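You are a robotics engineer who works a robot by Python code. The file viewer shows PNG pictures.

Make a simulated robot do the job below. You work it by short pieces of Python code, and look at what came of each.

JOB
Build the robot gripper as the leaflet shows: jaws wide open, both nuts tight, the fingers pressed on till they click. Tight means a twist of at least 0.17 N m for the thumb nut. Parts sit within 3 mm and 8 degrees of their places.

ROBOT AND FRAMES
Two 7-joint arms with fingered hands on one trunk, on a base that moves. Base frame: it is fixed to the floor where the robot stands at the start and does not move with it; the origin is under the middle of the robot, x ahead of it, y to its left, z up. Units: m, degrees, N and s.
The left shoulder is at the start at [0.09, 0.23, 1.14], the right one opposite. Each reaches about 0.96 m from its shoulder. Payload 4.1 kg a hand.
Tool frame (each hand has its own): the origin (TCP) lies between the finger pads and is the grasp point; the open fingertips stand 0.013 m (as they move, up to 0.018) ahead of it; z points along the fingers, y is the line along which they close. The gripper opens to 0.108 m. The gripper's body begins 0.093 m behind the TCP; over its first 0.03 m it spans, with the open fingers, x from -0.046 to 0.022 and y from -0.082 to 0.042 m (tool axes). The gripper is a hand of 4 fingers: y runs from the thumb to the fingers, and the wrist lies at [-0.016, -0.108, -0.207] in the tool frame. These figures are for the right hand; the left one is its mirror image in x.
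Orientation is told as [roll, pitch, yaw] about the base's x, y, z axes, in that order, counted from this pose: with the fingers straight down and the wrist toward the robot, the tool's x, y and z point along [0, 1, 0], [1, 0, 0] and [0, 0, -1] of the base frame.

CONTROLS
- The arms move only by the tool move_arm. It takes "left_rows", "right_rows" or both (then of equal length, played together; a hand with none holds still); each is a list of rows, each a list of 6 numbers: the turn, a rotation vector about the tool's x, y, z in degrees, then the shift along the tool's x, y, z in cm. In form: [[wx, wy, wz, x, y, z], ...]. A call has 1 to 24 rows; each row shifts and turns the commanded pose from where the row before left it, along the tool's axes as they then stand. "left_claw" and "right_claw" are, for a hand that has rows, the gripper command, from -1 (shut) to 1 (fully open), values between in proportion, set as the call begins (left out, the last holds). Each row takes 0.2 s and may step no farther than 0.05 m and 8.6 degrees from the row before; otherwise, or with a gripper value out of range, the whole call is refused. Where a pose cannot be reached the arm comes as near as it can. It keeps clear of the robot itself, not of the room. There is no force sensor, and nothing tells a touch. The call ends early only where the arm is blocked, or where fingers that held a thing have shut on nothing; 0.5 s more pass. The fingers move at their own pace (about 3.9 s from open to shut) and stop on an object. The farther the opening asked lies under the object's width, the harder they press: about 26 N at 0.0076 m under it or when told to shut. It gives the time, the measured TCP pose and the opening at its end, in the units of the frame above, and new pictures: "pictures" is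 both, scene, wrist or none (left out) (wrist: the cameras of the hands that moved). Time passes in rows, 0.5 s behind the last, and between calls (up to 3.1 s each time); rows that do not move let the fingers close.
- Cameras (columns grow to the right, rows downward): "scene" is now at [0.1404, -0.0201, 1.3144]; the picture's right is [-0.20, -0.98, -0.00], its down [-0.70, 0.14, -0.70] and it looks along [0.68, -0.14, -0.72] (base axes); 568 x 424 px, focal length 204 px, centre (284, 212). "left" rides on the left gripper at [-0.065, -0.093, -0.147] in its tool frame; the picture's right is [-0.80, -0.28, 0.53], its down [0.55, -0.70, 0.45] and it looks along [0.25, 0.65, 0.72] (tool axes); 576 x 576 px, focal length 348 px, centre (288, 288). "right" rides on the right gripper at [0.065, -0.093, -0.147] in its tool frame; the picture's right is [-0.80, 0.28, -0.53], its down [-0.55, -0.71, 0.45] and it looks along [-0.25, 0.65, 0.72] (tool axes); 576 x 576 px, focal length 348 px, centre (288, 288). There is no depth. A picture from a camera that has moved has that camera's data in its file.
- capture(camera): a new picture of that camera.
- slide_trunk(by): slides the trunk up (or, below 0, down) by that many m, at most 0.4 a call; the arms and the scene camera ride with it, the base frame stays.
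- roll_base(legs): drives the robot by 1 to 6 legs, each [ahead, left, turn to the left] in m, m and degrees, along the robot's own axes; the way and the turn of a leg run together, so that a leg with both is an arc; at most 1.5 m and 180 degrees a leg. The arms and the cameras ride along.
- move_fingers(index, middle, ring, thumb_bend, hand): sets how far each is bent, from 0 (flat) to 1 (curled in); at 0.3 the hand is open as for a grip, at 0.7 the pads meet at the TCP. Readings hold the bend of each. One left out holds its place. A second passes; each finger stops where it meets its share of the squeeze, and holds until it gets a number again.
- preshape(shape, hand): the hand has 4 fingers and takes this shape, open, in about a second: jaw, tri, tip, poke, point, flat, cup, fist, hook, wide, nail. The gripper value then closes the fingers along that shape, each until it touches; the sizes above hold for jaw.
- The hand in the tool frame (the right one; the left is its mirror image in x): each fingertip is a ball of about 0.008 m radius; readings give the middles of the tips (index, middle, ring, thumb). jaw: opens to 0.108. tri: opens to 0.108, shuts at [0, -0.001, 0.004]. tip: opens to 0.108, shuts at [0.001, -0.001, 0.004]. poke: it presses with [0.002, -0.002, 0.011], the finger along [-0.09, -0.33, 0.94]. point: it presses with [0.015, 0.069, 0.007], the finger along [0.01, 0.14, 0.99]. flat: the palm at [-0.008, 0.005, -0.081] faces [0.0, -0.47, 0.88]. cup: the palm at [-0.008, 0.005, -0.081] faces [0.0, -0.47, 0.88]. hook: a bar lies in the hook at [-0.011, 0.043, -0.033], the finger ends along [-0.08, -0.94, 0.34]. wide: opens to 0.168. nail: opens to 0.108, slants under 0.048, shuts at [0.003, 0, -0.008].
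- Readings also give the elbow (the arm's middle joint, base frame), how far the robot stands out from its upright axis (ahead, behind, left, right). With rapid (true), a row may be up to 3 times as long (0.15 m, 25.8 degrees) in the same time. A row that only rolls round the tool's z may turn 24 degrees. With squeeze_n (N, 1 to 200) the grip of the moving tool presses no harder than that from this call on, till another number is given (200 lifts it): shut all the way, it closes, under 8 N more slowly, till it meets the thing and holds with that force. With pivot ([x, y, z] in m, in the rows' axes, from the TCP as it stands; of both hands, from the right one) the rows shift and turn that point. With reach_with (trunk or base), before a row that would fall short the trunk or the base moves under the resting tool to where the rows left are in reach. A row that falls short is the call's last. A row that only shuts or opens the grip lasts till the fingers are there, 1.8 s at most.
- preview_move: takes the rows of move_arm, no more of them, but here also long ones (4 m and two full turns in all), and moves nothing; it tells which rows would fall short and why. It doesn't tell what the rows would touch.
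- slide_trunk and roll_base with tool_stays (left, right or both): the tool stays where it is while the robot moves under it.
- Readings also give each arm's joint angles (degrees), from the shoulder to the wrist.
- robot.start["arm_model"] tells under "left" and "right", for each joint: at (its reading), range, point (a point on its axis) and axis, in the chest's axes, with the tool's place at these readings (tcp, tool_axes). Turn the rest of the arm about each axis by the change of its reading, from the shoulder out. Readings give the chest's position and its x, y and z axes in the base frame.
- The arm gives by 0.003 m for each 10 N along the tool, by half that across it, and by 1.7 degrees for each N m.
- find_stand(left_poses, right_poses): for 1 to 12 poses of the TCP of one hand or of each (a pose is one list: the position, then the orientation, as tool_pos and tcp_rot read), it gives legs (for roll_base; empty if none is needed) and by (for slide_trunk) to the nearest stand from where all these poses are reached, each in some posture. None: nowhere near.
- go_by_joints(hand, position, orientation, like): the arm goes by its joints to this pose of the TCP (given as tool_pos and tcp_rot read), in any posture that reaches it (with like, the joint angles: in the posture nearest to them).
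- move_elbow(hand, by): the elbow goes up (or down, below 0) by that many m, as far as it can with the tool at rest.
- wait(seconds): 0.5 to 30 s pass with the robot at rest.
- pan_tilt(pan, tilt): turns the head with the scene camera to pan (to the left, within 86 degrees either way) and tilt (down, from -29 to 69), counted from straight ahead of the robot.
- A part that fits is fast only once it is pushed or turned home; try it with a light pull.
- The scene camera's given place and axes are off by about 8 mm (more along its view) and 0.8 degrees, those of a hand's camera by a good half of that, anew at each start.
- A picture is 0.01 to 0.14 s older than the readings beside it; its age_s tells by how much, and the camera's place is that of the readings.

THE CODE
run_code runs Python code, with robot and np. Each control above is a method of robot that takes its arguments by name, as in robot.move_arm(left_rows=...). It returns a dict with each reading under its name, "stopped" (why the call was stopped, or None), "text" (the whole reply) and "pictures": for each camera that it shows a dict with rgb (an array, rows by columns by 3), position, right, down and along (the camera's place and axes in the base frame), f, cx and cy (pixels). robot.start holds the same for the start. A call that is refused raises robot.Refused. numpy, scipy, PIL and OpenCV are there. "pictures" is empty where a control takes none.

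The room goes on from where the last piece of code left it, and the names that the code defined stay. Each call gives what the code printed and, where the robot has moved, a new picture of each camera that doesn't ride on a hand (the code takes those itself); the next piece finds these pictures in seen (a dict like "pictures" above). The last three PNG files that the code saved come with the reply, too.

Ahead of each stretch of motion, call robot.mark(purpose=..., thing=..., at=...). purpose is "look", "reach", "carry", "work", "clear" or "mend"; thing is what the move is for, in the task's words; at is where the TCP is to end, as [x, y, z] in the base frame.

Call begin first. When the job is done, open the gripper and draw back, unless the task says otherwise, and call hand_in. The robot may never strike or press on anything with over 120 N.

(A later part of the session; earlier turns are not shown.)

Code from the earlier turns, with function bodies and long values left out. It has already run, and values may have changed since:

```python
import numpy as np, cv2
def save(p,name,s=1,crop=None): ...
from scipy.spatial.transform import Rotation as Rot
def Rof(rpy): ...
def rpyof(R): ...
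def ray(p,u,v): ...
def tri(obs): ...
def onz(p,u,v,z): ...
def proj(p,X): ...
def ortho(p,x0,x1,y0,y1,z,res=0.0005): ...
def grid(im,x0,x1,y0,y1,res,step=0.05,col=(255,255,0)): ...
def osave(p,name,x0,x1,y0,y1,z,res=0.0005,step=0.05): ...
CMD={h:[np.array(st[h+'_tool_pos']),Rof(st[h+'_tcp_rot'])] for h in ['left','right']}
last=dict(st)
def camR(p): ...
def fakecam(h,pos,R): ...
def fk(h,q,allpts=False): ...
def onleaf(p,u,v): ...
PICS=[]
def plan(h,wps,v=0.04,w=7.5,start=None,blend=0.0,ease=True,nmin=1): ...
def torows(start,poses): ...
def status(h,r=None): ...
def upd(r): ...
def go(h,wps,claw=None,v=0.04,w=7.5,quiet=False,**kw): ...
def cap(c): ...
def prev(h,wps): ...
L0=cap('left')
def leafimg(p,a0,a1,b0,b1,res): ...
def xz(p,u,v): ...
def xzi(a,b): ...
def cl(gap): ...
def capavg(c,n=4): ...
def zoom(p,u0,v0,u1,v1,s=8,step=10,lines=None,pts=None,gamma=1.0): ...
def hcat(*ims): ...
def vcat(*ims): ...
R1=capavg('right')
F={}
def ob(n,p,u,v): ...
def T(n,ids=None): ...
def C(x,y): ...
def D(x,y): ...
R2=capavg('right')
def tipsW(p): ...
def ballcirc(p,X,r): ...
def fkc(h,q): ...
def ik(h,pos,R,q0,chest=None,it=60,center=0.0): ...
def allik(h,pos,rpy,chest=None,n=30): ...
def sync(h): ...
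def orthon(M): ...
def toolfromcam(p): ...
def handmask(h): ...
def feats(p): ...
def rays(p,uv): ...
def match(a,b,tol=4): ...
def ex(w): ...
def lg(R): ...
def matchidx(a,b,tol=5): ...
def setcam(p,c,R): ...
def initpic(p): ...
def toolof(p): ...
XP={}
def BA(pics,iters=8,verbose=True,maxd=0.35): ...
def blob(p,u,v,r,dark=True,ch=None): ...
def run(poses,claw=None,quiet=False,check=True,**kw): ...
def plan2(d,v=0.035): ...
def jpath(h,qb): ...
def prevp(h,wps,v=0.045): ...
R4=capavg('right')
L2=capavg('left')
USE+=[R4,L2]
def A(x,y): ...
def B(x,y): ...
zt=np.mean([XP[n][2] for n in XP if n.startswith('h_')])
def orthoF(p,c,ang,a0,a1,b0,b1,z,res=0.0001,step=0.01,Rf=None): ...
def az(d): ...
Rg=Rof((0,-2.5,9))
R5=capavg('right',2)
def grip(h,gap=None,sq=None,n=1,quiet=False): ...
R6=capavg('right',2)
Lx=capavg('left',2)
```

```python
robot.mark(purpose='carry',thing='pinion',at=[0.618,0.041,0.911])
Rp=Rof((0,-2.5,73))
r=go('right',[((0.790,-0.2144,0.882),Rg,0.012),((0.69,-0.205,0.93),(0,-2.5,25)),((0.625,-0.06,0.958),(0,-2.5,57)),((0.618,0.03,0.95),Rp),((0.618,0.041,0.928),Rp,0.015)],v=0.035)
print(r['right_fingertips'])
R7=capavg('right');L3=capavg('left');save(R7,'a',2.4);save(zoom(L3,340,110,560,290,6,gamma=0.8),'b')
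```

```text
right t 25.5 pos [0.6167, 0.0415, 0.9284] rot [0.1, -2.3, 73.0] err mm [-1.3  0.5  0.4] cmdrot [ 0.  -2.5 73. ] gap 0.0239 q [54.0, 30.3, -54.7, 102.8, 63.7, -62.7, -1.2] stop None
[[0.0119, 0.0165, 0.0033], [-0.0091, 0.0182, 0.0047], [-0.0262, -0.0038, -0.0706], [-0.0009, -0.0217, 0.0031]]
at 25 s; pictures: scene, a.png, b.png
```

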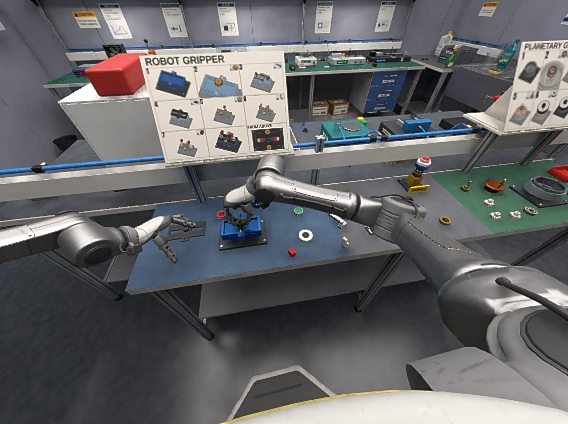

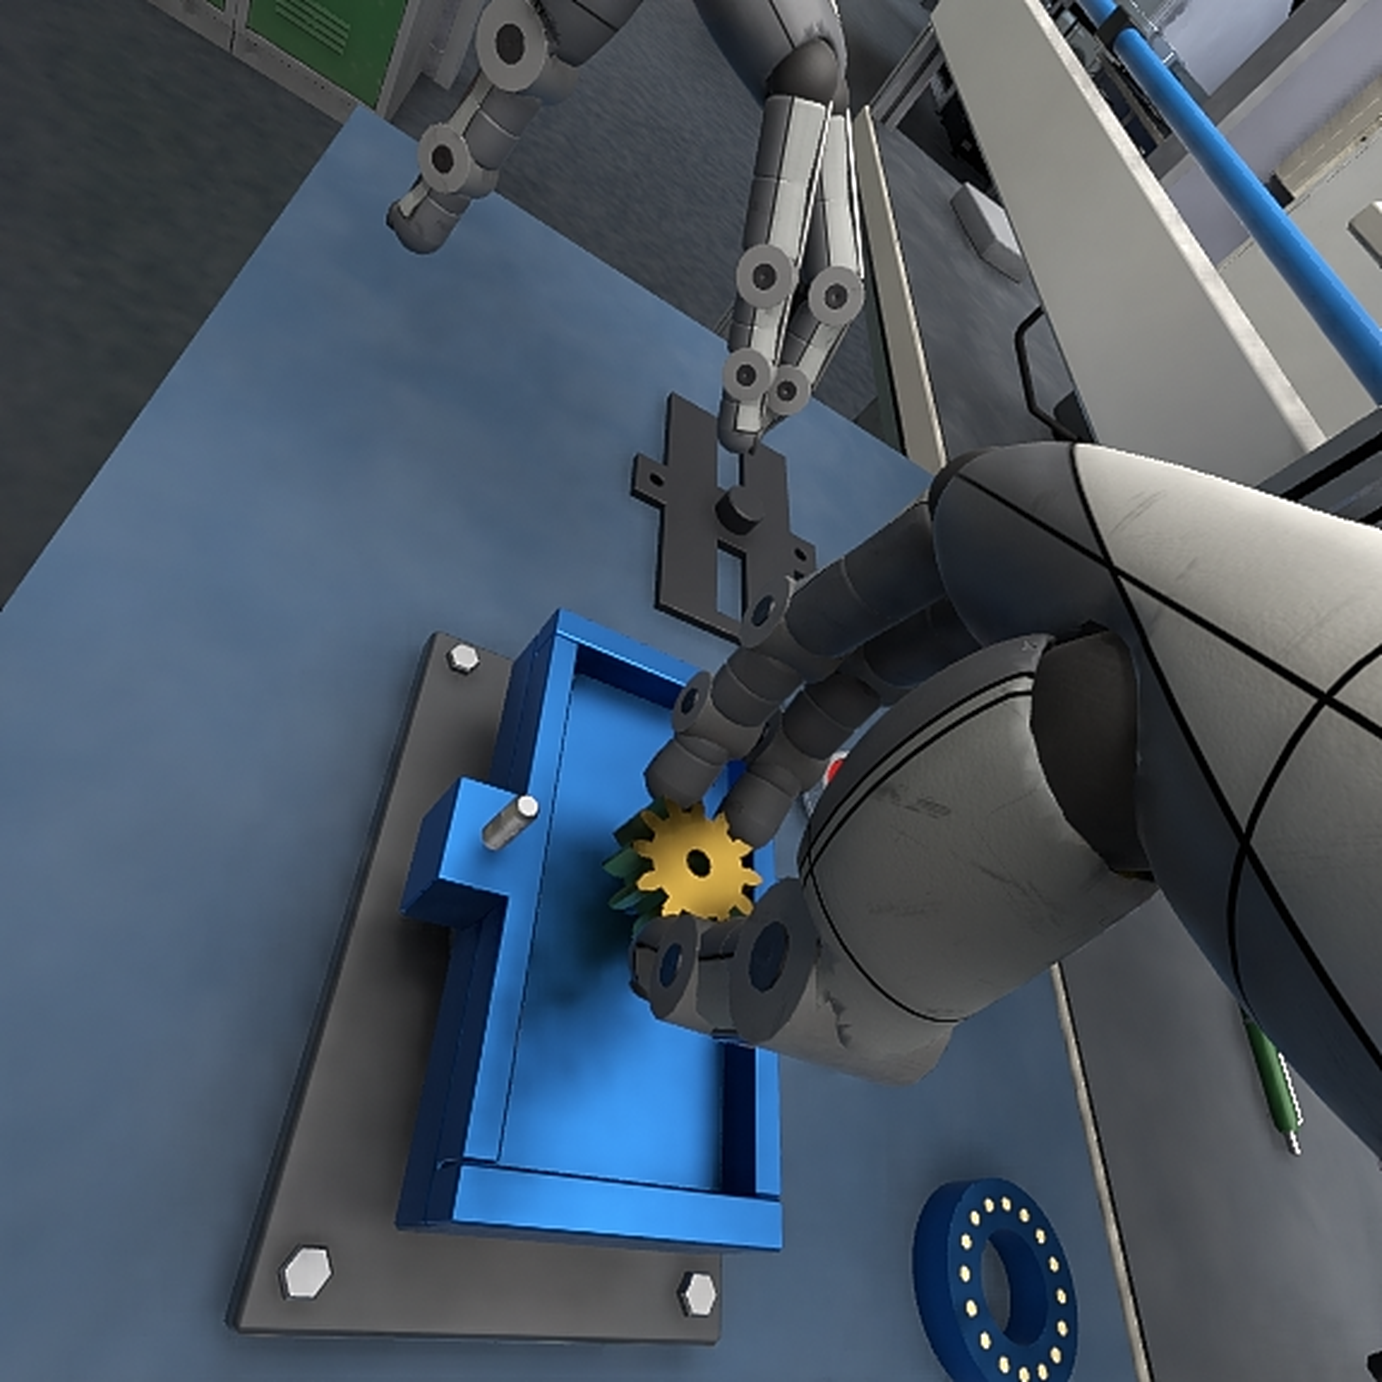

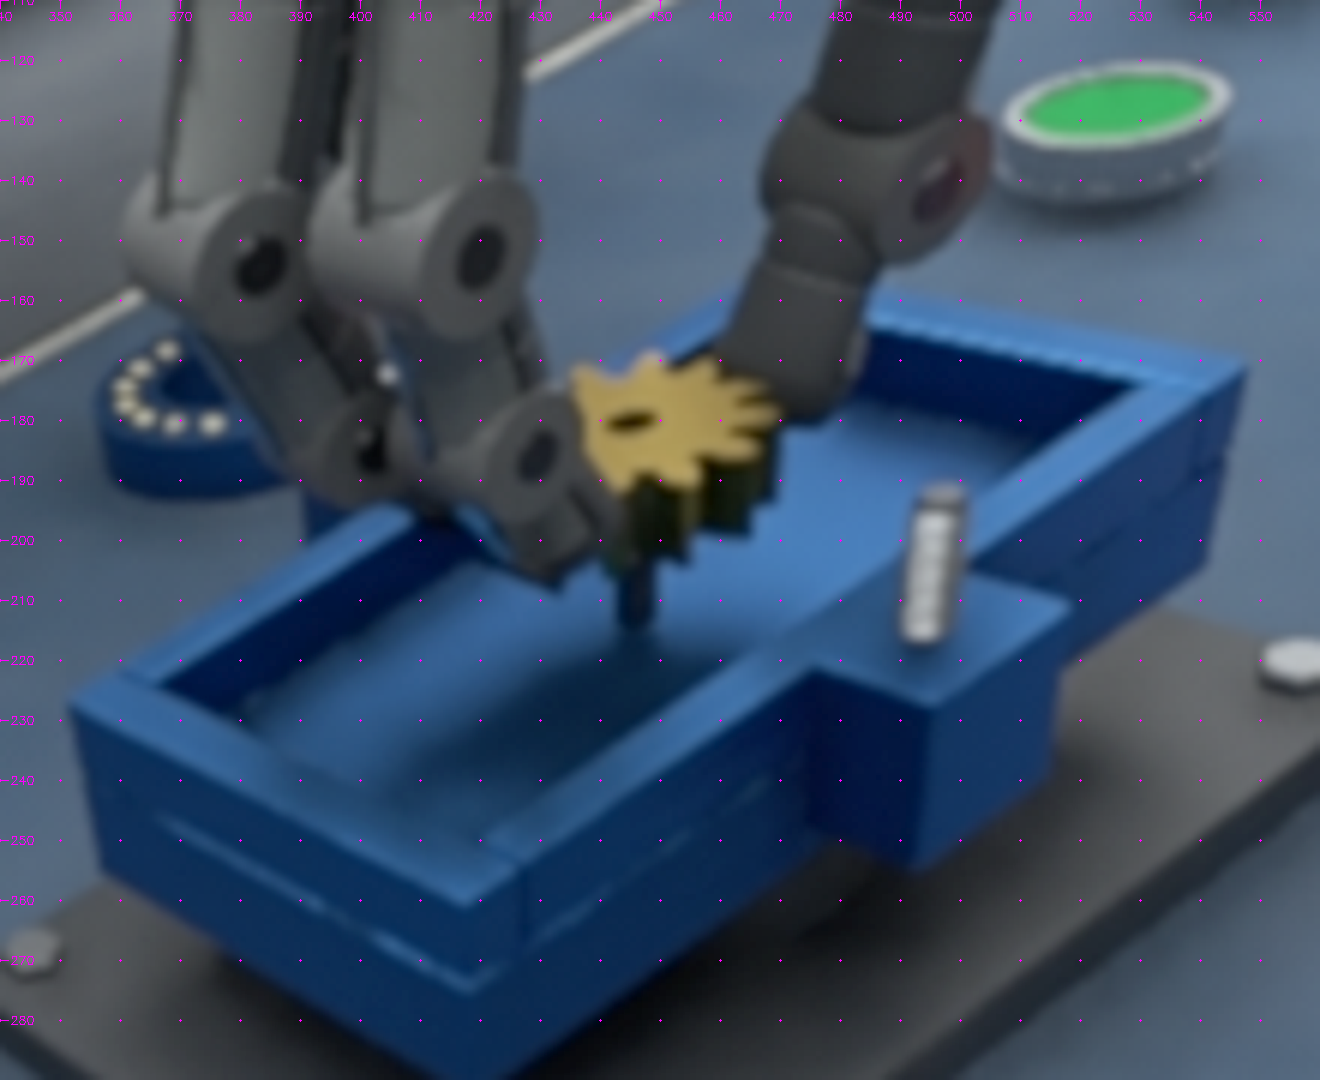

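```python
save(zoom(R7,160,245,335,400,8,gamma=0.8),'a');save(zoom(R7,90,455,335,570,6,gamma=0.8),'b')
save(zoom(R7,255,155,350,275,10,gamma=0.7),'c')
```

```text
at 25 s; pictures: a.png, b.png, c.png
```

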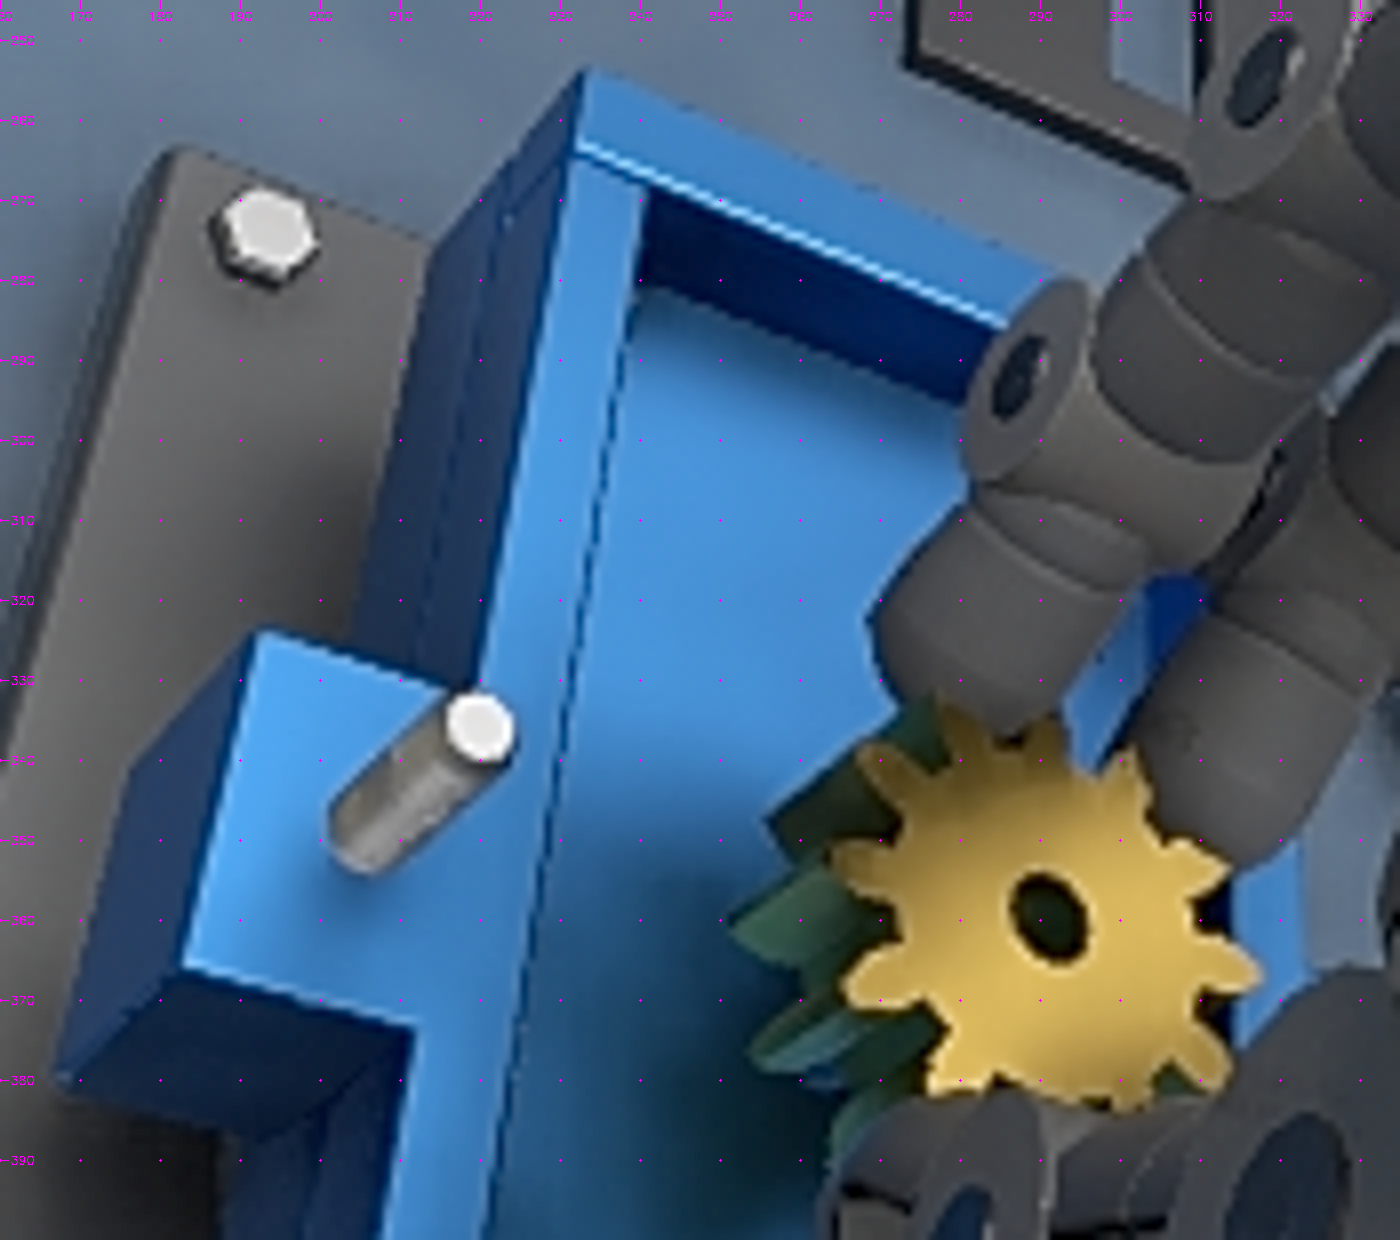

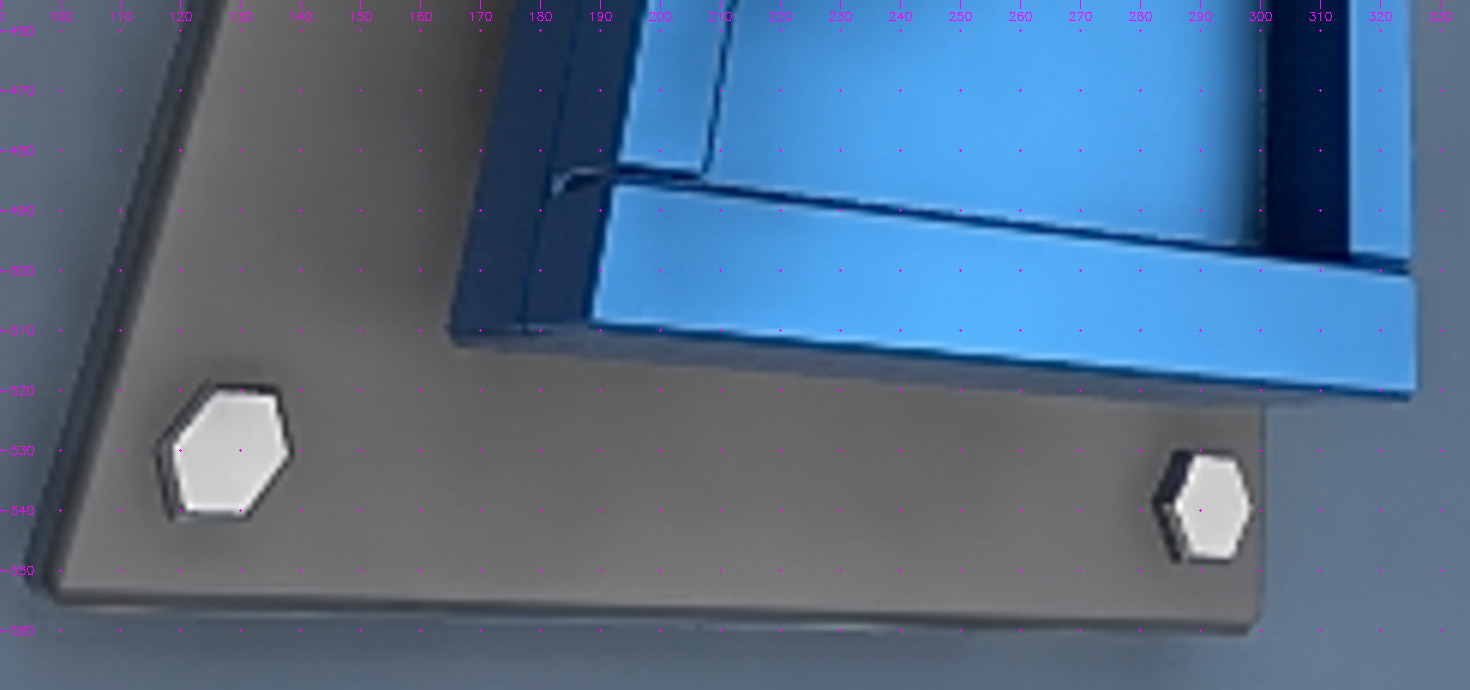

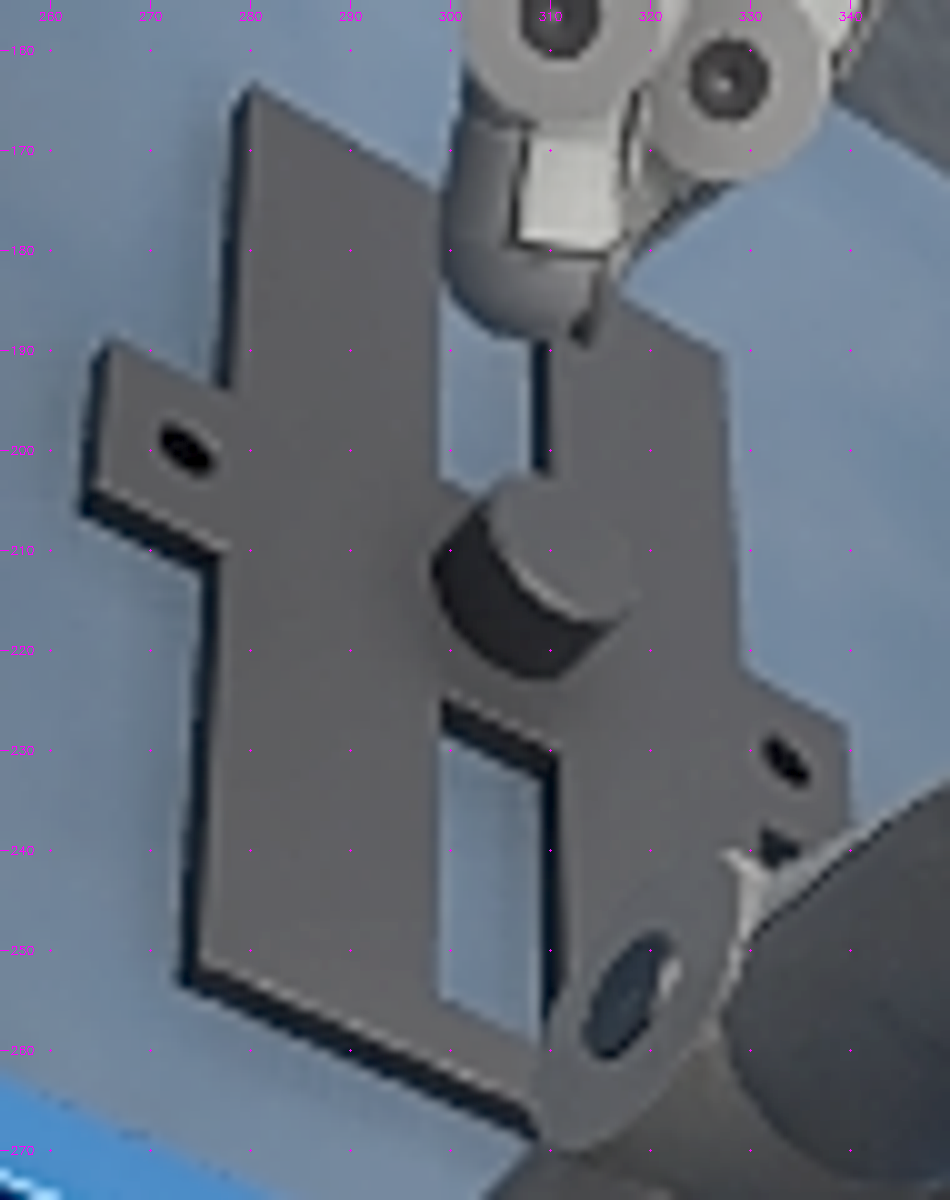

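```python
def A(x,y): return 160+x/8,245+y/8
def B(x,y): return 90+x/6,455+y/6
for n,a in [('h_oNL',A(589,66)),('h_lugNL',A(257,628)),('h_lugNR',A(180,967)),('h_lugNRi',A(417,1027)),('h_oNR',B(590,323)),('h_oFR',B(1416,393)),('h_iFR',B(1349,262)),('h_iNR',B(708,177))]: ob(n,R7,*a)
ob('studN',R7,*blob(R7,*A(480,727),6,False,[1,0,0]));ob('boltNL',R7,*blob(R7,*A(270,231),9,False));ob('boltNR',R7,*blob(R7,*B(231,452),15,False));ob('boltFR',R7,*blob(R7,*B(1212,507),12,False,[1,0,0]))
# LED ring
led0=[(41,246),(62,240),(87,239),(113,246),(138,257),(156,272),(167,288),(169,304),(161,318),(144,326),(120,327),(92,322),(67,310),(45,294),(33,276),(32,259)]
for k,(x,y) in enumerate(led0): ob('led%d'%k,R2,*blob(R2,x/2.2,y/2.2,4,False,[1,0,0]))
cen=np.mean([F['led%d'%k][R2['id']] for k in range(16)],0)
zl=tri([(R2,*cen),(L2,325+320/6,145+163/6)]);print(zl)
for k in range(16): XP['led%d'%k]=onz(R2,*F['led%d'%k][R2['id']],zl[0][2])
def autoled(p,srch=4):
    initpic(p);X=np.array([XP['led%d'%k] for k in range(16)])
    if (X[0]-p['position'])@p['along']<0.05: return 0
    uv=proj(p,X);g=cv2.GaussianBlur(p['rgb'][...,0].astype(np.float32),(0,0),0.8)-cv2.GaussianBlur(p['rgb'][...,0].astype(np.float32),(0,0),3)
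    ok=(uv.min(1)>10)&(uv.max(1)<566)
    if ok.sum()<4: return 0
    def samp(q): return cv2.remap(g,(q[:,:1]-0.5).astype(np.float32),(q[:,1:]-0.5).astype(np.float32),cv2.INTER_LINEAR).ravel()
    sc,du,dv=max((np.minimum(samp(uv[ok]+[a,b]),60).sum(),a,b) for a in np.arange(-srch,srch+.1,0.5) for b in np.arange(-srch,srch+.1,0.5))
    n=0;q=uv+[du,dv];s=samp(q);sp_=np.linalg.norm(q-np.roll(q,1,0),axis=1)
    for k in range(16):
        if ok[k] and s[k]>15:
            u,v=blob(p,*q[k],int(np.clip(round(sp_[k]*0.55),2,7)),False,[1,0,0])
            px=p['rgb'][int(v),int(u)].astype(int)
            if np.hypot(u-q[k,0],v-q[k,1])<1.2 and px[0]>=px[2]-25: ob('led%d'%k,p,u,v);n+=1
    return n,du,dv
def transfer(a,b,names,r=8):
    n=0
    for nm in names:
        if a['id'] in F[nm]:
            u,v=F[nm][a['id']];pt=np.array([[[u-0.5,v-0.5]]],np.float32)
            ga=cv2.cvtColor(a['rgb'],cv2.COLOR_RGB2GRAY);gb=cv2.cvtColor(b['rgb'],cv2.COLOR_RGB2GRAY)
            q,stt,err=cv2.calcOpticalFlowPyrLK(ga,gb,pt,None,winSize=(2*r+1,2*r+1),maxLevel=1)
            if stt[0,0] and err[0,0]<4: ob(nm,b,*(q[0,0]+0.5));n+=1
    return n
print(transfer(L2,L3,[n for n in F if n!='gear']))
USE+=[R7,L3]
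for p in USE:
    if p is not R2: print(p['id'],autoled(p))
BA(USE)
for n in XP:
    if n[0] in 'hsbg': print(n,XP[n])
gu=blob(R7,291,360,9);gl=blob(L3,445.3,180,6);print(gu,gl,tri([(R7,*gu),(L3,*gl)]))
```

```text
(array([ 0.7738, -0.0336,  0.8634]), array([0.0005, 0.0005]))
2
0 (16, np.float64(1.0), np.float64(0.0))
3 0
1 0
6 (9, np.float64(1.0), np.float64(0.0))
8 (12, np.float64(1.0), np.float64(0.0))
9 (0, np.float64(2.5), np.float64(2.0))
10 (14, np.float64(0.5), np.float64(0.5))
11 0
15 (0, np.float64(1.0), np.float64(2.0))
16 (7, np.float64(0.5), np.float64(0.5))
pts 295 obs 718 median e 0.11 bad named []
right dt [2.1 0.6 4.4] sd [0.7 0.8 0.9] drot [-0.02  0.37 -0.03] off [-0.5 -0.4  1.4]
left dt [-3.2 -1.6 -3.1] sd [1.5 1.2 1.1] drot [0.01 0.12 0.39] off [ 0.5  0.9 -0.9]
10 left [0.5748 0.2211 0.9198] [-20.1  -10.02 -18.82] -meas [-0.1  0.4 -0.2] -cmd [-0.2  1.1 -0.2]
11 right [ 0.794  -0.2133  0.8647] [ 0.04 -2.55  9.08] -meas [0.9 0.6 0.1] -cmd [-0.2  1.1  1. ]
15 right [0.6173 0.041  0.928 ] [ 0.02 -2.31 73.02] -meas [ 0.6 -0.5 -0.4] -cmd [-0.7 -0.   0. ]
16 left [0.5745 0.2209 0.9202] [-20.15 -10.   -18.78] -meas [-0.2  0.1 -0.2] -cmd [-0.5  0.9  0.2]
gear [ 0.7945 -0.2149  0.8605]
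green [ 0.6875 -0.1876  0.8633]
h_oNR [ 0.5804 -0.0258  0.9094]
h_iFR [ 0.6434 -0.0192  0.9086]
h_iFL [0.6477 0.098  0.9084]
h_lugNR [0.5673 0.0308 0.909 ]
h_lugNL [0.5681 0.054  0.9087]
h_lugNRi [0.5817 0.0299 0.9099]
studN [0.5772 0.0419 0.9267]
boltNR [ 0.5697 -0.033   0.8641]
h_oFL [0.6541 0.107  0.9089]
h_oNL [0.5851 0.1096 0.9086]
h_iNR [ 0.5875 -0.0169  0.9089]
boltNL [0.5746 0.1173 0.8644]
boltFR [ 0.6604 -0.036   0.8635]
h_oFR [ 0.6514 -0.0279  0.9065]
(np.float64(291.2256793070931), np.float64(359.768192893235)) (np.float64(445.1833258395877), np.float64(180.3906028430118)) (array([0.6183, 0.0408, 0.925 ]), array([0., 0.]))
at 25 s; pictures: none, as the robot has not moved
```

```python
from scipy.spatial import ConvexHull
def prism(poly,z0,z1,smooth=False):
    poly=np.array(poly,float);n=len(poly)
    V=np.r_[np.c_[poly,np.full(n,z0)],np.c_[poly,np.full(n,z1)]]
    E=[(i,(i+1)%n) for i in range(n)]+[(n+i,n+(i+1)%n) for i in range(n)]+[(i,n+i) for i in range(n)]
    return dict(V=V,E=E,smooth=smooth,n=n)
def box(x0,x1,y0,y1,z0,z1): return prism([(x0,y0),(x1,y0),(x1,y1),(x0,y1)],z0,z1)
def cyl(x,y,r,z0,z1,n=24):
    t=np.arange(n)*2*np.pi/n;return prism(np.c_[x+r*np.cos(t),y+r*np.sin(t)],z0,z1,True)
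def place(S,pos,R): return [dict(s,V=s['V']@R.T+pos) for s in S]   # all in mm
def Rz(a): return Rot.from_euler('z',a,degrees=True).as_matrix()
def Rxyz(a): return Rot.from_euler('xyz',a,degrees=True).as_matrix()
def hidden(c,X,S,eps=0.15):
    hid=np.zeros(len(X),bool);d=c-X
    for s in S:
        eq=ConvexHull(s['V']).equations;num=-(X@eq[:,:3].T+eq[:,3]+eps);den=d@eq[:,:3].T
        with np.errstate(divide='ignore',invalid='ignore'): t=num/den
        t0=np.where(den<0,t,-np.inf).max(1);t1=np.where(den>0,t,np.inf).min(1)
        hid|=(np.maximum(t0,0)<np.minimum(t1,1))
    return hid
def samples(p,S,occ=(),ds=1.0,mask=None):
    c=p['position']*1000;I=[];off=0
    for s in S:
        E=s['E']
        if s['smooth']:
            n=s['n'];ce=s['V'][:n].mean(0);axv=s['V'][n]-s['V'][0];w=np.cross(axv,ce-c);a=((s['V'][:n]-c)@w)/((s['V'][:n]-c)@np.cross(w,axv))
            E=E[:2*n]+[E[2*n+a.argmin()],E[2*n+a.argmax()]]
        for i,j in E:
            k=max(1,int(np.linalg.norm(s['V'][i]-s['V'][j])/ds))
            I+=[(off+i,off+j,(m+0.5)/k) for m in range(k)]
        off+=len(s['V'])
    I=np.array(I);V=np.vstack([s['V'] for s in S]);a=I[:,0].astype(int);b=I[:,1].astype(int);t=I[:,2:]
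    X=V[a]*(1-t)+V[b]*t;uv=proj(p,X/1000)
    ok=~hidden(c,X,list(S)+list(occ))&(uv.min(1)>3)&(uv.max(1)<573)
    if mask is not None: ok&=mask[np.clip(uv[:,1].astype(int),0,575),np.clip(uv[:,0].astype(int),0,575)]>0
    return a[ok],b[ok],t[ok]
def sampim(im,q): 
    return cv2.remap(im,(q[...,0]-0.5).astype(np.float32),(q[...,1]-0.5).astype(np.float32),cv2.INTER_CUBIC)
def edges(p,V,a,b,t,srch,thr):
    if 'lin' not in p: p['lin']=(255*(p['rgb']/255.)**1.4).astype(np.float32)
    X=V[a]*(1-t)+V[b]*t;uv=proj(p,X/1000);tg=proj(p,(X+(V[b]-V[a])*0.01)/1000)-uv;tg/=np.linalg.norm(tg,axis=1)[:,None]+1e-12;nr=np.c_[-tg[:,1],tg[:,0]]
    s=np.arange(-srch-0.5,srch+0.51,0.25);Q=uv[:,None]+s[None,:,None]*nr[:,None]
    g=sum(sampim(p['lin'],Q+0.6*nr[:,None]+k*tg[:,None])-sampim(p['lin'],Q-0.6*nr[:,None]+k*tg[:,None]) for k in(-0.7,0,0.7))/3
    gt=sampim(p['lin'],Q+0.6*tg[:,None])-sampim(p['lin'],Q-0.6*tg[:,None])
    g=np.linalg.norm(g,axis=2);gt=np.linalg.norm(gt,axis=2)
    pk=(g[:,1:-1]>=g[:,:-2])&(g[:,1:-1]>g[:,2:])&(g[:,1:-1]>thr)&(gt[:,1:-1]<0.5*g[:,1:-1])
    sc=np.where(pk,np.sqrt(g[:,1:-1])*np.exp(-0.5*(s[1:-1]/srch)**2),0);k=sc.argmax(1)+1;ii=np.arange(len(k));ok=sc.max(1)>0
    den=g[ii,k-1]-2*g[ii,k]+g[ii,k+1];o=s[k]+0.125*(g[ii,k-1]-g[ii,k+1])/np.where(den<0,den,-1)
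    return ok,uv+o[:,None]*nr,nr
def fitmodel(fun,x0,sig,pics,occ=(),srchs=(3,2,1.5,1.2),thr=6,camfree=None,masks=None,ds=1.0,extra=None,quiet=False):
    """fun(x)->solids (mm). camfree: list of (sig_mm,sig_deg) or None per pic"""
    x0=np.array(x0,float);sig=np.array(sig,float);fr=np.where(sig>0)[0];x=x0.copy();camfree=camfree or [None]*len(pics)
    C0=[(p['position'].copy(),camR(p)) for p in pics];cf=[i for i,c in enumerate(camfree) if c];z=np.zeros(len(fr)+6*len(cf))
    def apply(z):
        x=x0.copy();x[fr]+=z[:len(fr)]*sig[fr]
        for k,i in enumerate(cf):
            d=z[len(fr)+6*k:len(fr)+6*k+6];setcam(pics[i],C0[i][0]+d[:3]*camfree[i][0]/1000,C0[i][1]@ex(np.radians(d[3:]*camfree[i][1])))
        return x
    for sr in srchs:
        x=apply(z);S=fun(x);V=np.vstack([s['V'] for s in S]);D_=[]
        for i,p in enumerate(pics):
            a,b,t=samples(p,S,occ,ds,masks[i] if masks else None)
            if len(a)==0: D_.append((a,b,t,np.zeros((0,2)),np.zeros((0,2))));continue
            ok,q,nr=edges(p,V,a,b,t,sr,thr if p['cam']=='right' else thr*0.5);D_.append((a[ok],b[ok],t[ok],q[ok],nr[ok]))
        def res(z):
            x=apply(z);V=np.vstack([s['V'] for s in fun(x)])
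            return np.concatenate([((proj(p,(V[a]*(1-t)+V[b]*t)/1000)-q)*nr).sum(1) for p,(a,b,t,q,nr) in zip(pics,D_)]),(extra(x) if extra else np.zeros(0))
        for it in range(4):
            r0,e0=res(z);JJ=[res(z+1e-3*np.eye(len(z))[k]) for k in range(len(z))];J=np.array([(j[0]-r0)/1e-3 for j in JJ]).T;Je=np.array([(j[1]-e0)/1e-3 for j in JJ]).T
            w=1/(1+(r0/(0.3*sr))**2)/1.0**2
            H=J.T@(J*w[:,None])+np.eye(len(z))+Je.T@Je;z=z-np.linalg.solve(H,J.T@(w*r0)+z+Je.T@e0)
    x=apply(z);r0,_=res(z);sd=np.zeros(len(x));sd[fr]=np.sqrt(np.diag(np.linalg.inv(H)))[:len(fr)]*sig[fr]
    if not quiet:
        print('fit n',[len(d[0]) for d in D_],'med',np.median(np.abs(r0)).round(2),'x',x.round(2),'sd',sd.round(2))
        for k,i in enumerate(cf): d=z[len(fr)+6*k:len(fr)+6*k+6];print('  cam',pics[i]['id'],(d[:3]*camfree[i][0]).round(2),(d[3:]*camfree[i][1]).round(2))
    return x
def overlay(p,S,box_=None,s=None,occ=(),gamma=0.8,pad=12,size=750):
    a,b,t=samples(p,S,occ,0.7);V=np.vstack([q['V'] for q in S]);uv=proj(p,(V[a]*(1-t)+V[b]*t)/1000)
    if box_ is None:
        al=proj(p,V/1000);box_=np.clip(np.r_[al.min(0)-pad,al.max(0)+pad],0,576)
    box_=[int(round(x)) for x in box_]
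    s=s or max(2,int(size/max(box_[2]-box_[0],box_[3]-box_[1])))
    im=zoom(p,*box_,s,step=20,gamma=gamma)
    for u,v in uv: cv2.circle(im,(int((u-box_[0])*s),int((v-box_[1])*s)),1,(0,255,0),-1)
    return im
def housing(x):
    cx,cy,zt,rx,ry,yw,Wo,Lo,Wi,Li,dp,ht,ll,lo_,so,sr,sh,pr,ph=x
    S=[box(-Wo,Wo,-Lo,Lo,-ht,-dp),box(Wi,Wo,-Li,Li,-dp,0),box(-Wo,-Wi,-Li,Li,-dp,0),box(-Wo,Wo,Li,Lo,-dp,0),box(-Wo,Wo,-Lo,-Li,-dp,0),box(Wo,lo_,-ll,ll,-ht,0),box(-lo_,-Wo,-ll,ll,-ht,0),cyl(so,0,sr,0,sh,12),cyl(-so,0,sr,0,sh,12),cyl(0,0,pr,-dp,ph,12)]
    return place(S,np.array([cx,cy,zt]),Rxyz([rx,ry,yw]))
hx0=[618,40.7,909,0,0,-1.8,35,68,28,58.3,11,26,12,50,41,2.9,17.5,2.8,-1]
def polymask(*pls):
    m=np.full((576,576),255,np.uint8)
    for pl in pls: cv2.fillPoly(m,[np.array(pl,np.int32)],0)
    return m
mR=polymask([(576,210),(440,175),(385,185),(310,225),(264,315),(245,360),(258,420),(330,445),(400,470),(576,500)])
hx=fitmodel(housing,hx0,[2,2,2,0.1,0.1,1]+[1.5]*13,[R7,L2,L0],masks=[mR,None,polymask([(0,200),(277,410),(312,440),(330,500),(0,570)])],camfree=[(0.2,0.05),(0.4,0.1),(0.5,0.1)])
HS=housing(hx)
save(overlay(R7,HS,size=1400),'a');save(overlay(L2,HS,size=1400),'b')
```

```text
fit n [1261, 1576, 1110] med 0.28 x [617.38  40.9  908.48   0.03   0.04  -1.86  34.73  67.54  27.56  59.17  11.3   30.02  11.86  49.52  40.43   2.56  17.81   2.94  -1.39] sd [0.28 0.23 0.35 0.06 0.07 0.05 0.07 0.11 0.07 0.1  0.09 0.14 0.09 0.1  0.11 0.07 0.26 0.15 0.57]
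  cam 15 [ 0.02 -0.04 -0.01] [-0.03  0.01 -0.02]
  cam 10 [0.02 0.04 0.11] [-0.06 -0.03  0.04]
  cam 0 [-0.13  0.18 -0.07] [-0.04 -0.01 -0.03]
at 25 s; pictures: a.png, b.png
```

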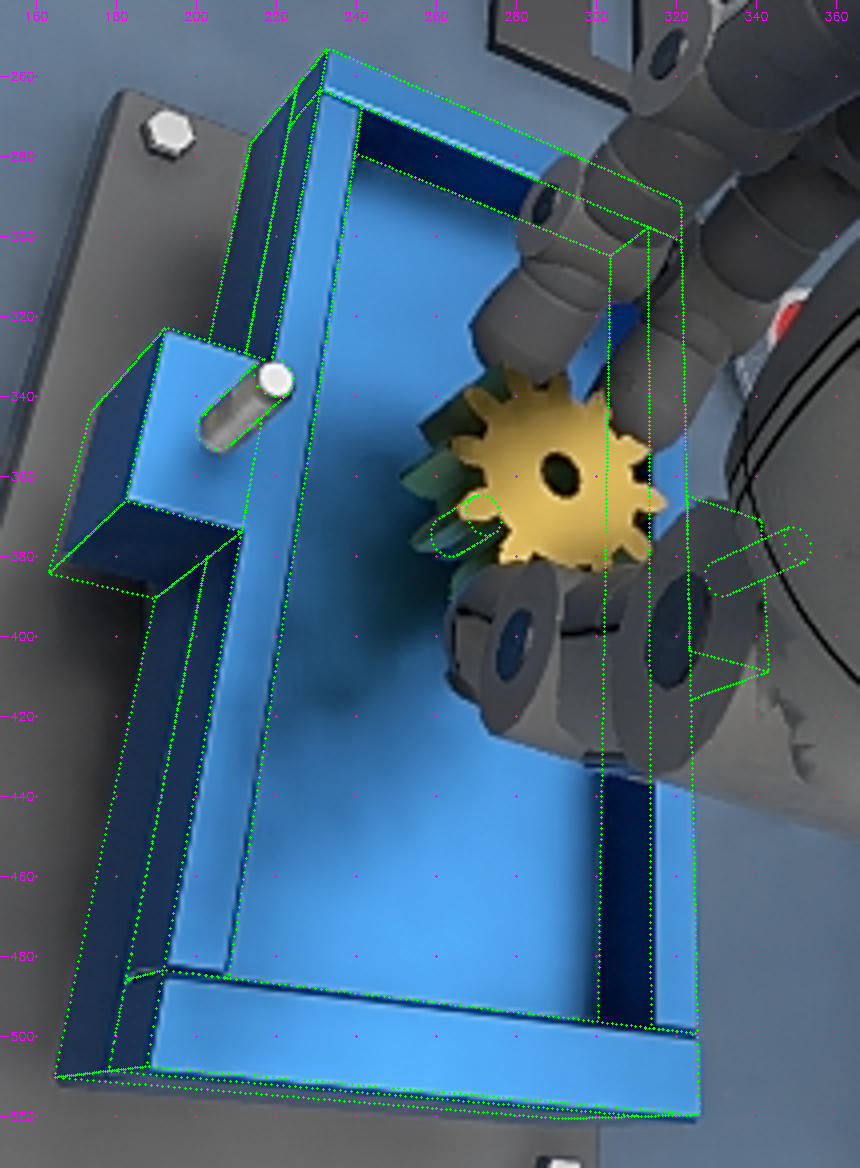

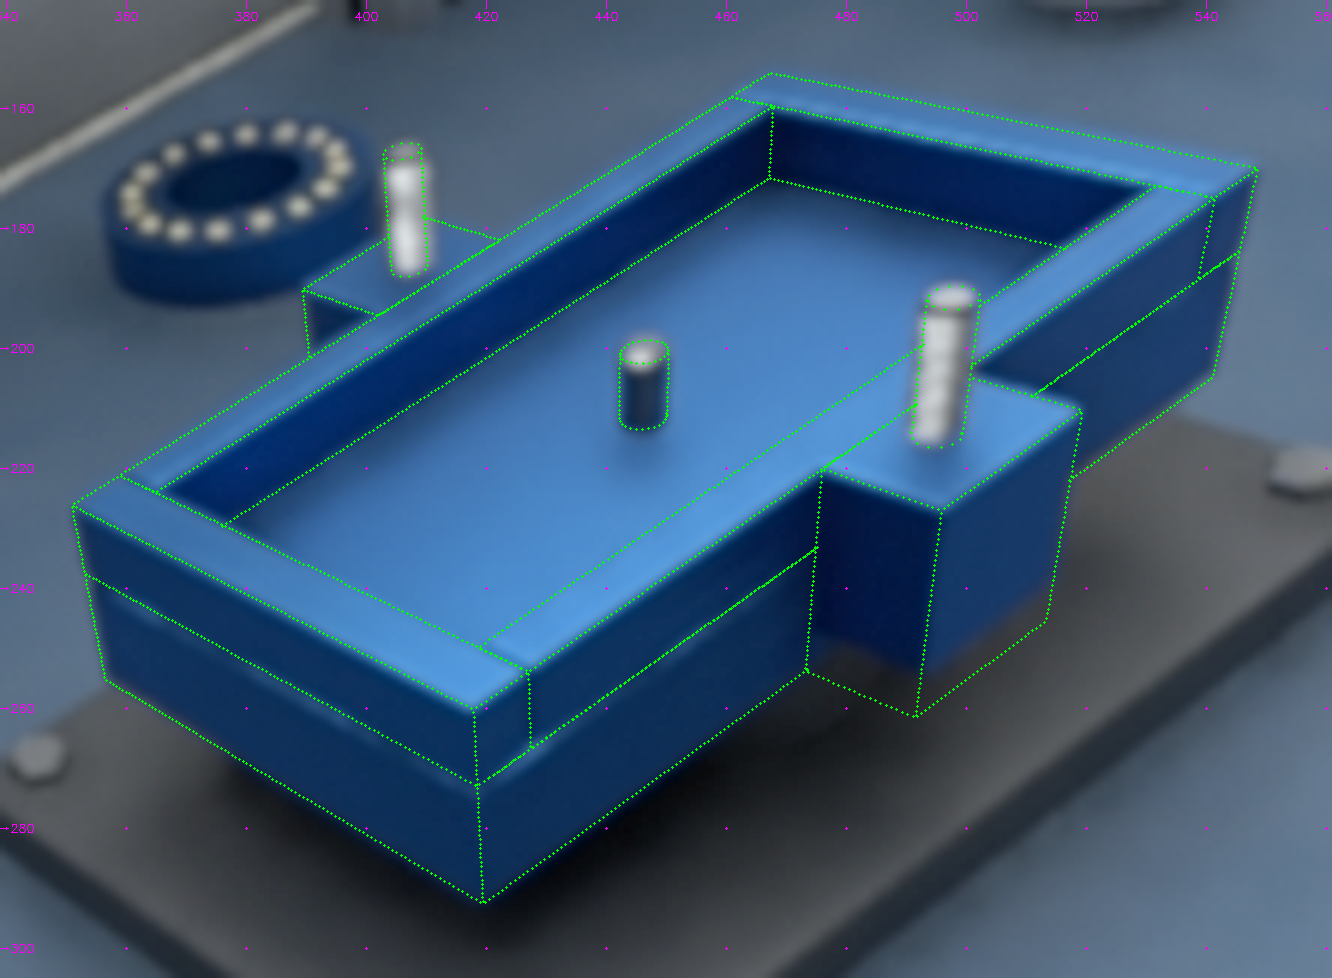

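```python
def housing(x):
    cx,cy,zt,rx,ry,yw,Wo,Lo,Wi,Li,dp,ht,ll,lo_,so,sr,sh,pr,ph=x
    S=[box(-Wo,Wo,-Lo,Lo,-ht,-dp),box(Wi,Wo,-Li,Li,-dp,0),box(-Wo,-Wi,-Li,Li,-dp,0),box(-Wo,Wo,Li,Lo,-dp,0),box(-Wo,Wo,-Lo,-Li,-dp,0),box(Wo,lo_,-ll,ll,-24,0),box(-lo_,-Wo,-ll,ll,-24,0),cyl(so,0,sr,0,sh,12),cyl(-so,0,sr,0,sh,12),cyl(0,0,pr,-dp,ph,12)]
    return place(S,np.array([cx,cy,zt]),Rxyz([rx,ry,yw]))
HS=housing(hx);HC=hx[:3].copy();HY=hx[5];HR=Rz(HY)
def regcam(p,S=None,occ=(),mask=None,quiet=False,srchs=(4,2,1.2),sg=(1.0,0.15)):
    initpic(p);S=S or HS
    fitmodel(lambda x:S,[0],[0],[p],occ=occ,camfree=[sg],masks=[mask],srchs=srchs,quiet=quiet)
def gearS(ro=17,rr=11.7,th=10,rb=3.2,wt=0.7,wr=1.9):
    S=[cyl(0,0,rb,th-0.01,th,16)]
    for k in range(12): S+=place([prism([(rr-0.5,-wr),(ro,-wt),(ro,wt),(rr-0.5,wr)],0,th)],np.zeros(3),Rz(30*k))
    b=cyl(0,0,rr,0,th);b['E']=[];b['smooth']=False
    return S+[b]
def gearM(x): return place(gearS(*x[6:]),x[:3],Rxyz(x[3:6]))
gx=fitmodel(gearM,[794.5,-214.9,850.3,0,0,-6,17,11.7,10.2,3.2,0.7,1.9],[2,2,2,0,0,5,1,0,1,1,0.3,0.3],[R4,R5,R2],srchs=(2,1.5,1.2))
mL=polymask([(340,100),(510,100),(510,150),(470,205),(430,212),(380,195)])
regcam(L3,mask=mL)
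mg=polymask([(576,210),(310,225),(264,315),(273,333),(297,336),(320,352),(330,368),(310,382),(270,382),(258,420),(576,500)])
g7=fitmodel(gearM,np.r_[618.3,40.8,914.8,0,0,-2,gx[6:]],[2,2,2,3,3,5]+[0]*6,[R7,L3],masks=[mg,polymask([(340,100),(430,100),(434,178),(443,195),(440,212),(380,195)])],srchs=(2,1.5,1.2))
save(hcat(overlay(R7,gearM(g7),size=700),overlay(L3,gearM(g7),size=700)),'a');print(HC)
```

```text
fit n [334, 330, 326] med 0.19 x [ 794.28 -214.79  848.84    0.      0.     -5.92   17.26   11.7    11.95    3.2     0.71    2.52] sd [0.16 0.06 0.28 0.   0.   0.14 0.05 0.   0.19 0.08 0.05 0.11]
fit n [1170] med 0.25 x [0.] sd [0.]
  cam 16 [0.21 0.06 0.41] [-0.09 -0.04  0.14]
fit n [222, 153] med 0.31 x [618.7   40.72 912.76  -0.65  -0.74   0.07  17.26  11.7   11.95   3.2    0.71   2.52] sd [0.1  0.13 0.11 0.64 0.51 0.28 0.   0.   0.   0.   0.   0.  ]
[617.3843  40.8987 908.477 ]
at 25 s; pictures: a.png
```

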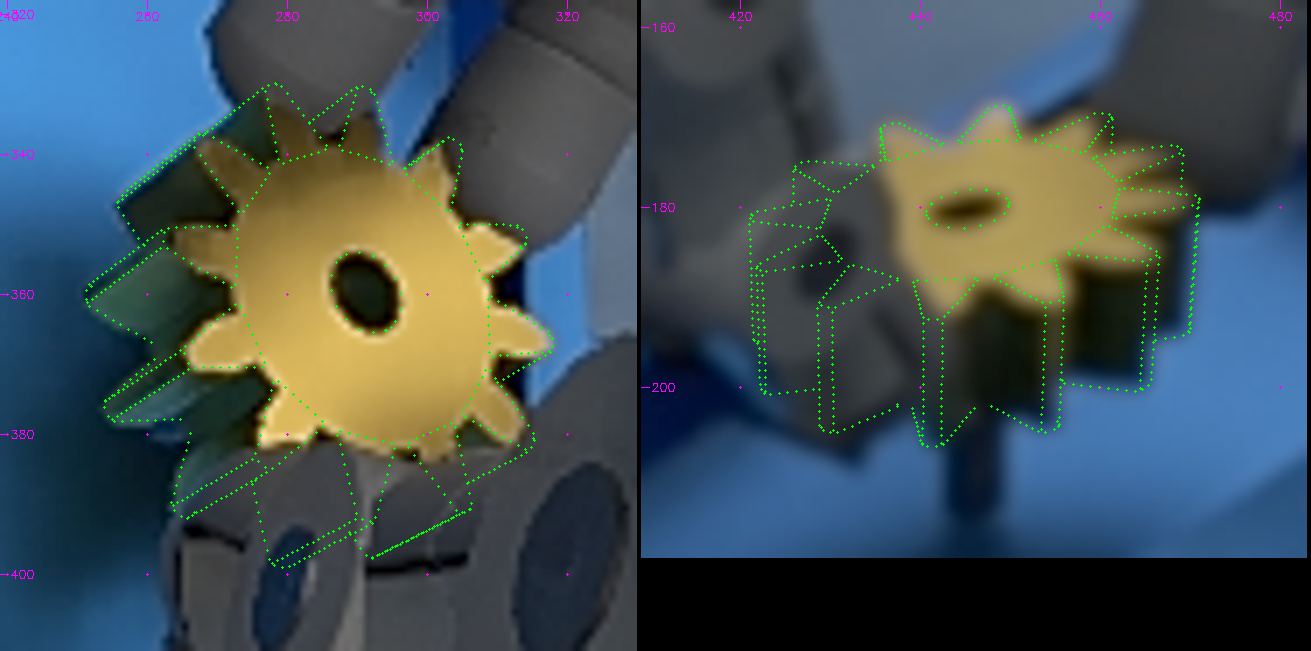

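```python
def shiftpose(h,d=(0,0,0),dR=None,about=None):
    """d mm, rotate by dR about world point 'about' (mm, given relative to TCP)"""
    p,R=CMD[h];dR=np.eye(3) if dR is None else dR;ab=np.zeros(3) if about is None else np.array(about)/1000
    return p+ab-dR@ab+np.array(d)/1000,dR@R
p1,Rn=shiftpose('right',(-1.3,0.2,-3),Rz(-1.9))
r=go('right',[(p1,Rn,0.004),(p1+[0,0,-0.006],Rn,0.003)]);print(r['right_fingertips'])
def look2(n=2):
    return capavg('right',n),capavg('left',n)
Ra,La=look2();regcam(Ra,mask=mR);regcam(La,mask=polymask([(340,100),(510,100),(510,160),(470,215),(430,222),(380,205)]))
g8=fitmodel(gearM,np.r_[617.4,40.9,903.8,-0.6,-0.7,-1.9,gx[6:]],[2,2,2,3,3,5]+[0]*6,[Ra,La],masks=[mg,polymask([(340,100),(430,100),(434,188),(443,205),(440,222),(380,205)])],srchs=(2,1.5,1.2))
save(hcat(overlay(Ra,gearM(g8),size=700,pad=25),overlay(La,gearM(g8),size=700,pad=25)),'a')
```

```text
right t 26.8 pos [0.6176, 0.0414, 0.919] rot [0.3, -2.6, 71.3] err mm [0.9 0.2 0. ] cmdrot [ 0.  -2.5 71.1] gap 0.0239 q [52.7, 30.1, -55.0, 103.0, 61.3, -62.0, 0.6] stop None
[[0.0119, 0.0165, 0.0033], [-0.0091, 0.0182, 0.0047], [-0.0262, -0.0038, -0.0706], [-0.0009, -0.0217, 0.0031]]
fit n [1266] med 0.51 x [0.] sd [0.]
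  cam 17 [-0.6   0.24  0.34] [-0.29  0.01  0.12]
fit n [1127] med 0.21 x [0.] sd [0.]
  cam 18 [ 0.11 -0.19  0.31] [-0.13 -0.03  0.13]
fit n [214, 157] med 0.28 x [618.09  40.7  903.98  -0.43  -1.03  -1.51  17.26  11.7   11.95   3.2    0.71   2.52] sd [0.1  0.13 0.12 0.67 0.54 0.29 0.   0.   0.   0.   0.   0.  ]
at 27 s; pictures: scene, a.png
```

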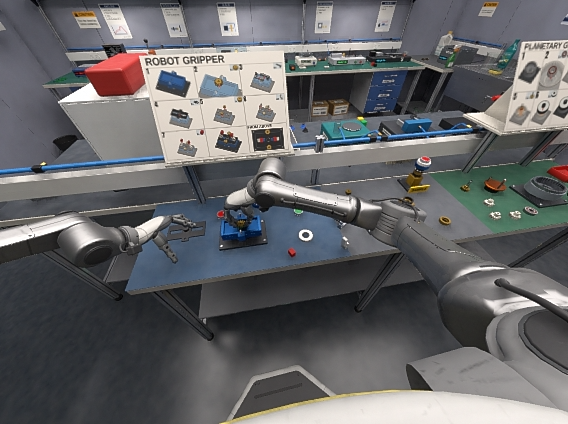

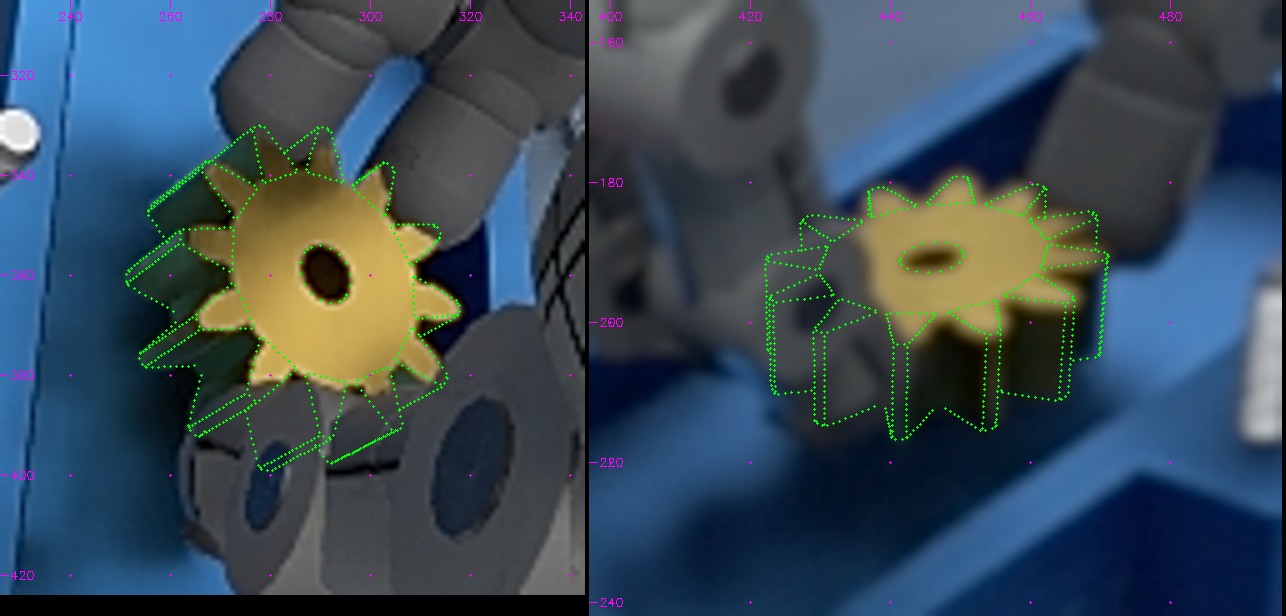

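```python
p1,Rn=shiftpose('right',(-0.3,0.1,-7.6))
r=go('right',[(p1,Rn,0.004)]);print(r['right_fingertips'])
Ra,La=look2();regcam(Ra,mask=mR);regcam(La,mask=polymask([(340,100),(510,100),(510,160),(470,225),(430,232),(380,215)]))
g8=fitmodel(gearM,np.r_[617.8,40.9,896.5,-0.6,-0.7,-1.9,gx[6:]],[2,2,2,3,3,5]+[0]*6,[Ra,La],masks=[mg,polymask([(340,100),(430,100),(434,196),(443,213),(440,230),(380,213)])],srchs=(2,1.5,1.2))
save(hcat(overlay(Ra,gearM(g8),size=700,pad=25),overlay(La,gearM(g8),size=700,pad=25)),'a')
```

```text
right t 27.7 pos [0.6153, 0.0406, 0.9119] rot [0.3, -2.6, 71.4] err mm [-1.1 -0.7  0.5] cmdrot [ 0.  -2.5 71.1] gap 0.024 q [52.3, 29.8, -55.4, 102.5, 60.9, -61.4, 0.2] stop None
[[0.0099, 0.0175, 0.0035], [-0.0088, 0.018, 0.0042], [-0.0262, -0.0038, -0.0706], [-0.0003, -0.0226, 0.0037]]
fit n [1237] med 0.47 x [0.] sd [0.]
  cam 19 [0.29 0.79 0.38] [-0.15  0.14  0.06]
fit n [1093] med 0.22 x [0.] sd [0.]
  cam 20 [ 0.16 -0.24  0.24] [-0.14 -0.02  0.12]
fit n [221, 134] med 0.25 x [617.71  40.88 896.48  -0.38  -0.61  -2.05  17.26  11.7   11.95   3.2    0.71   2.52] sd [0.11 0.13 0.12 0.65 0.53 0.28 0.   0.   0.   0.   0.   0.  ]
at 28 s; pictures: scene, a.png
```

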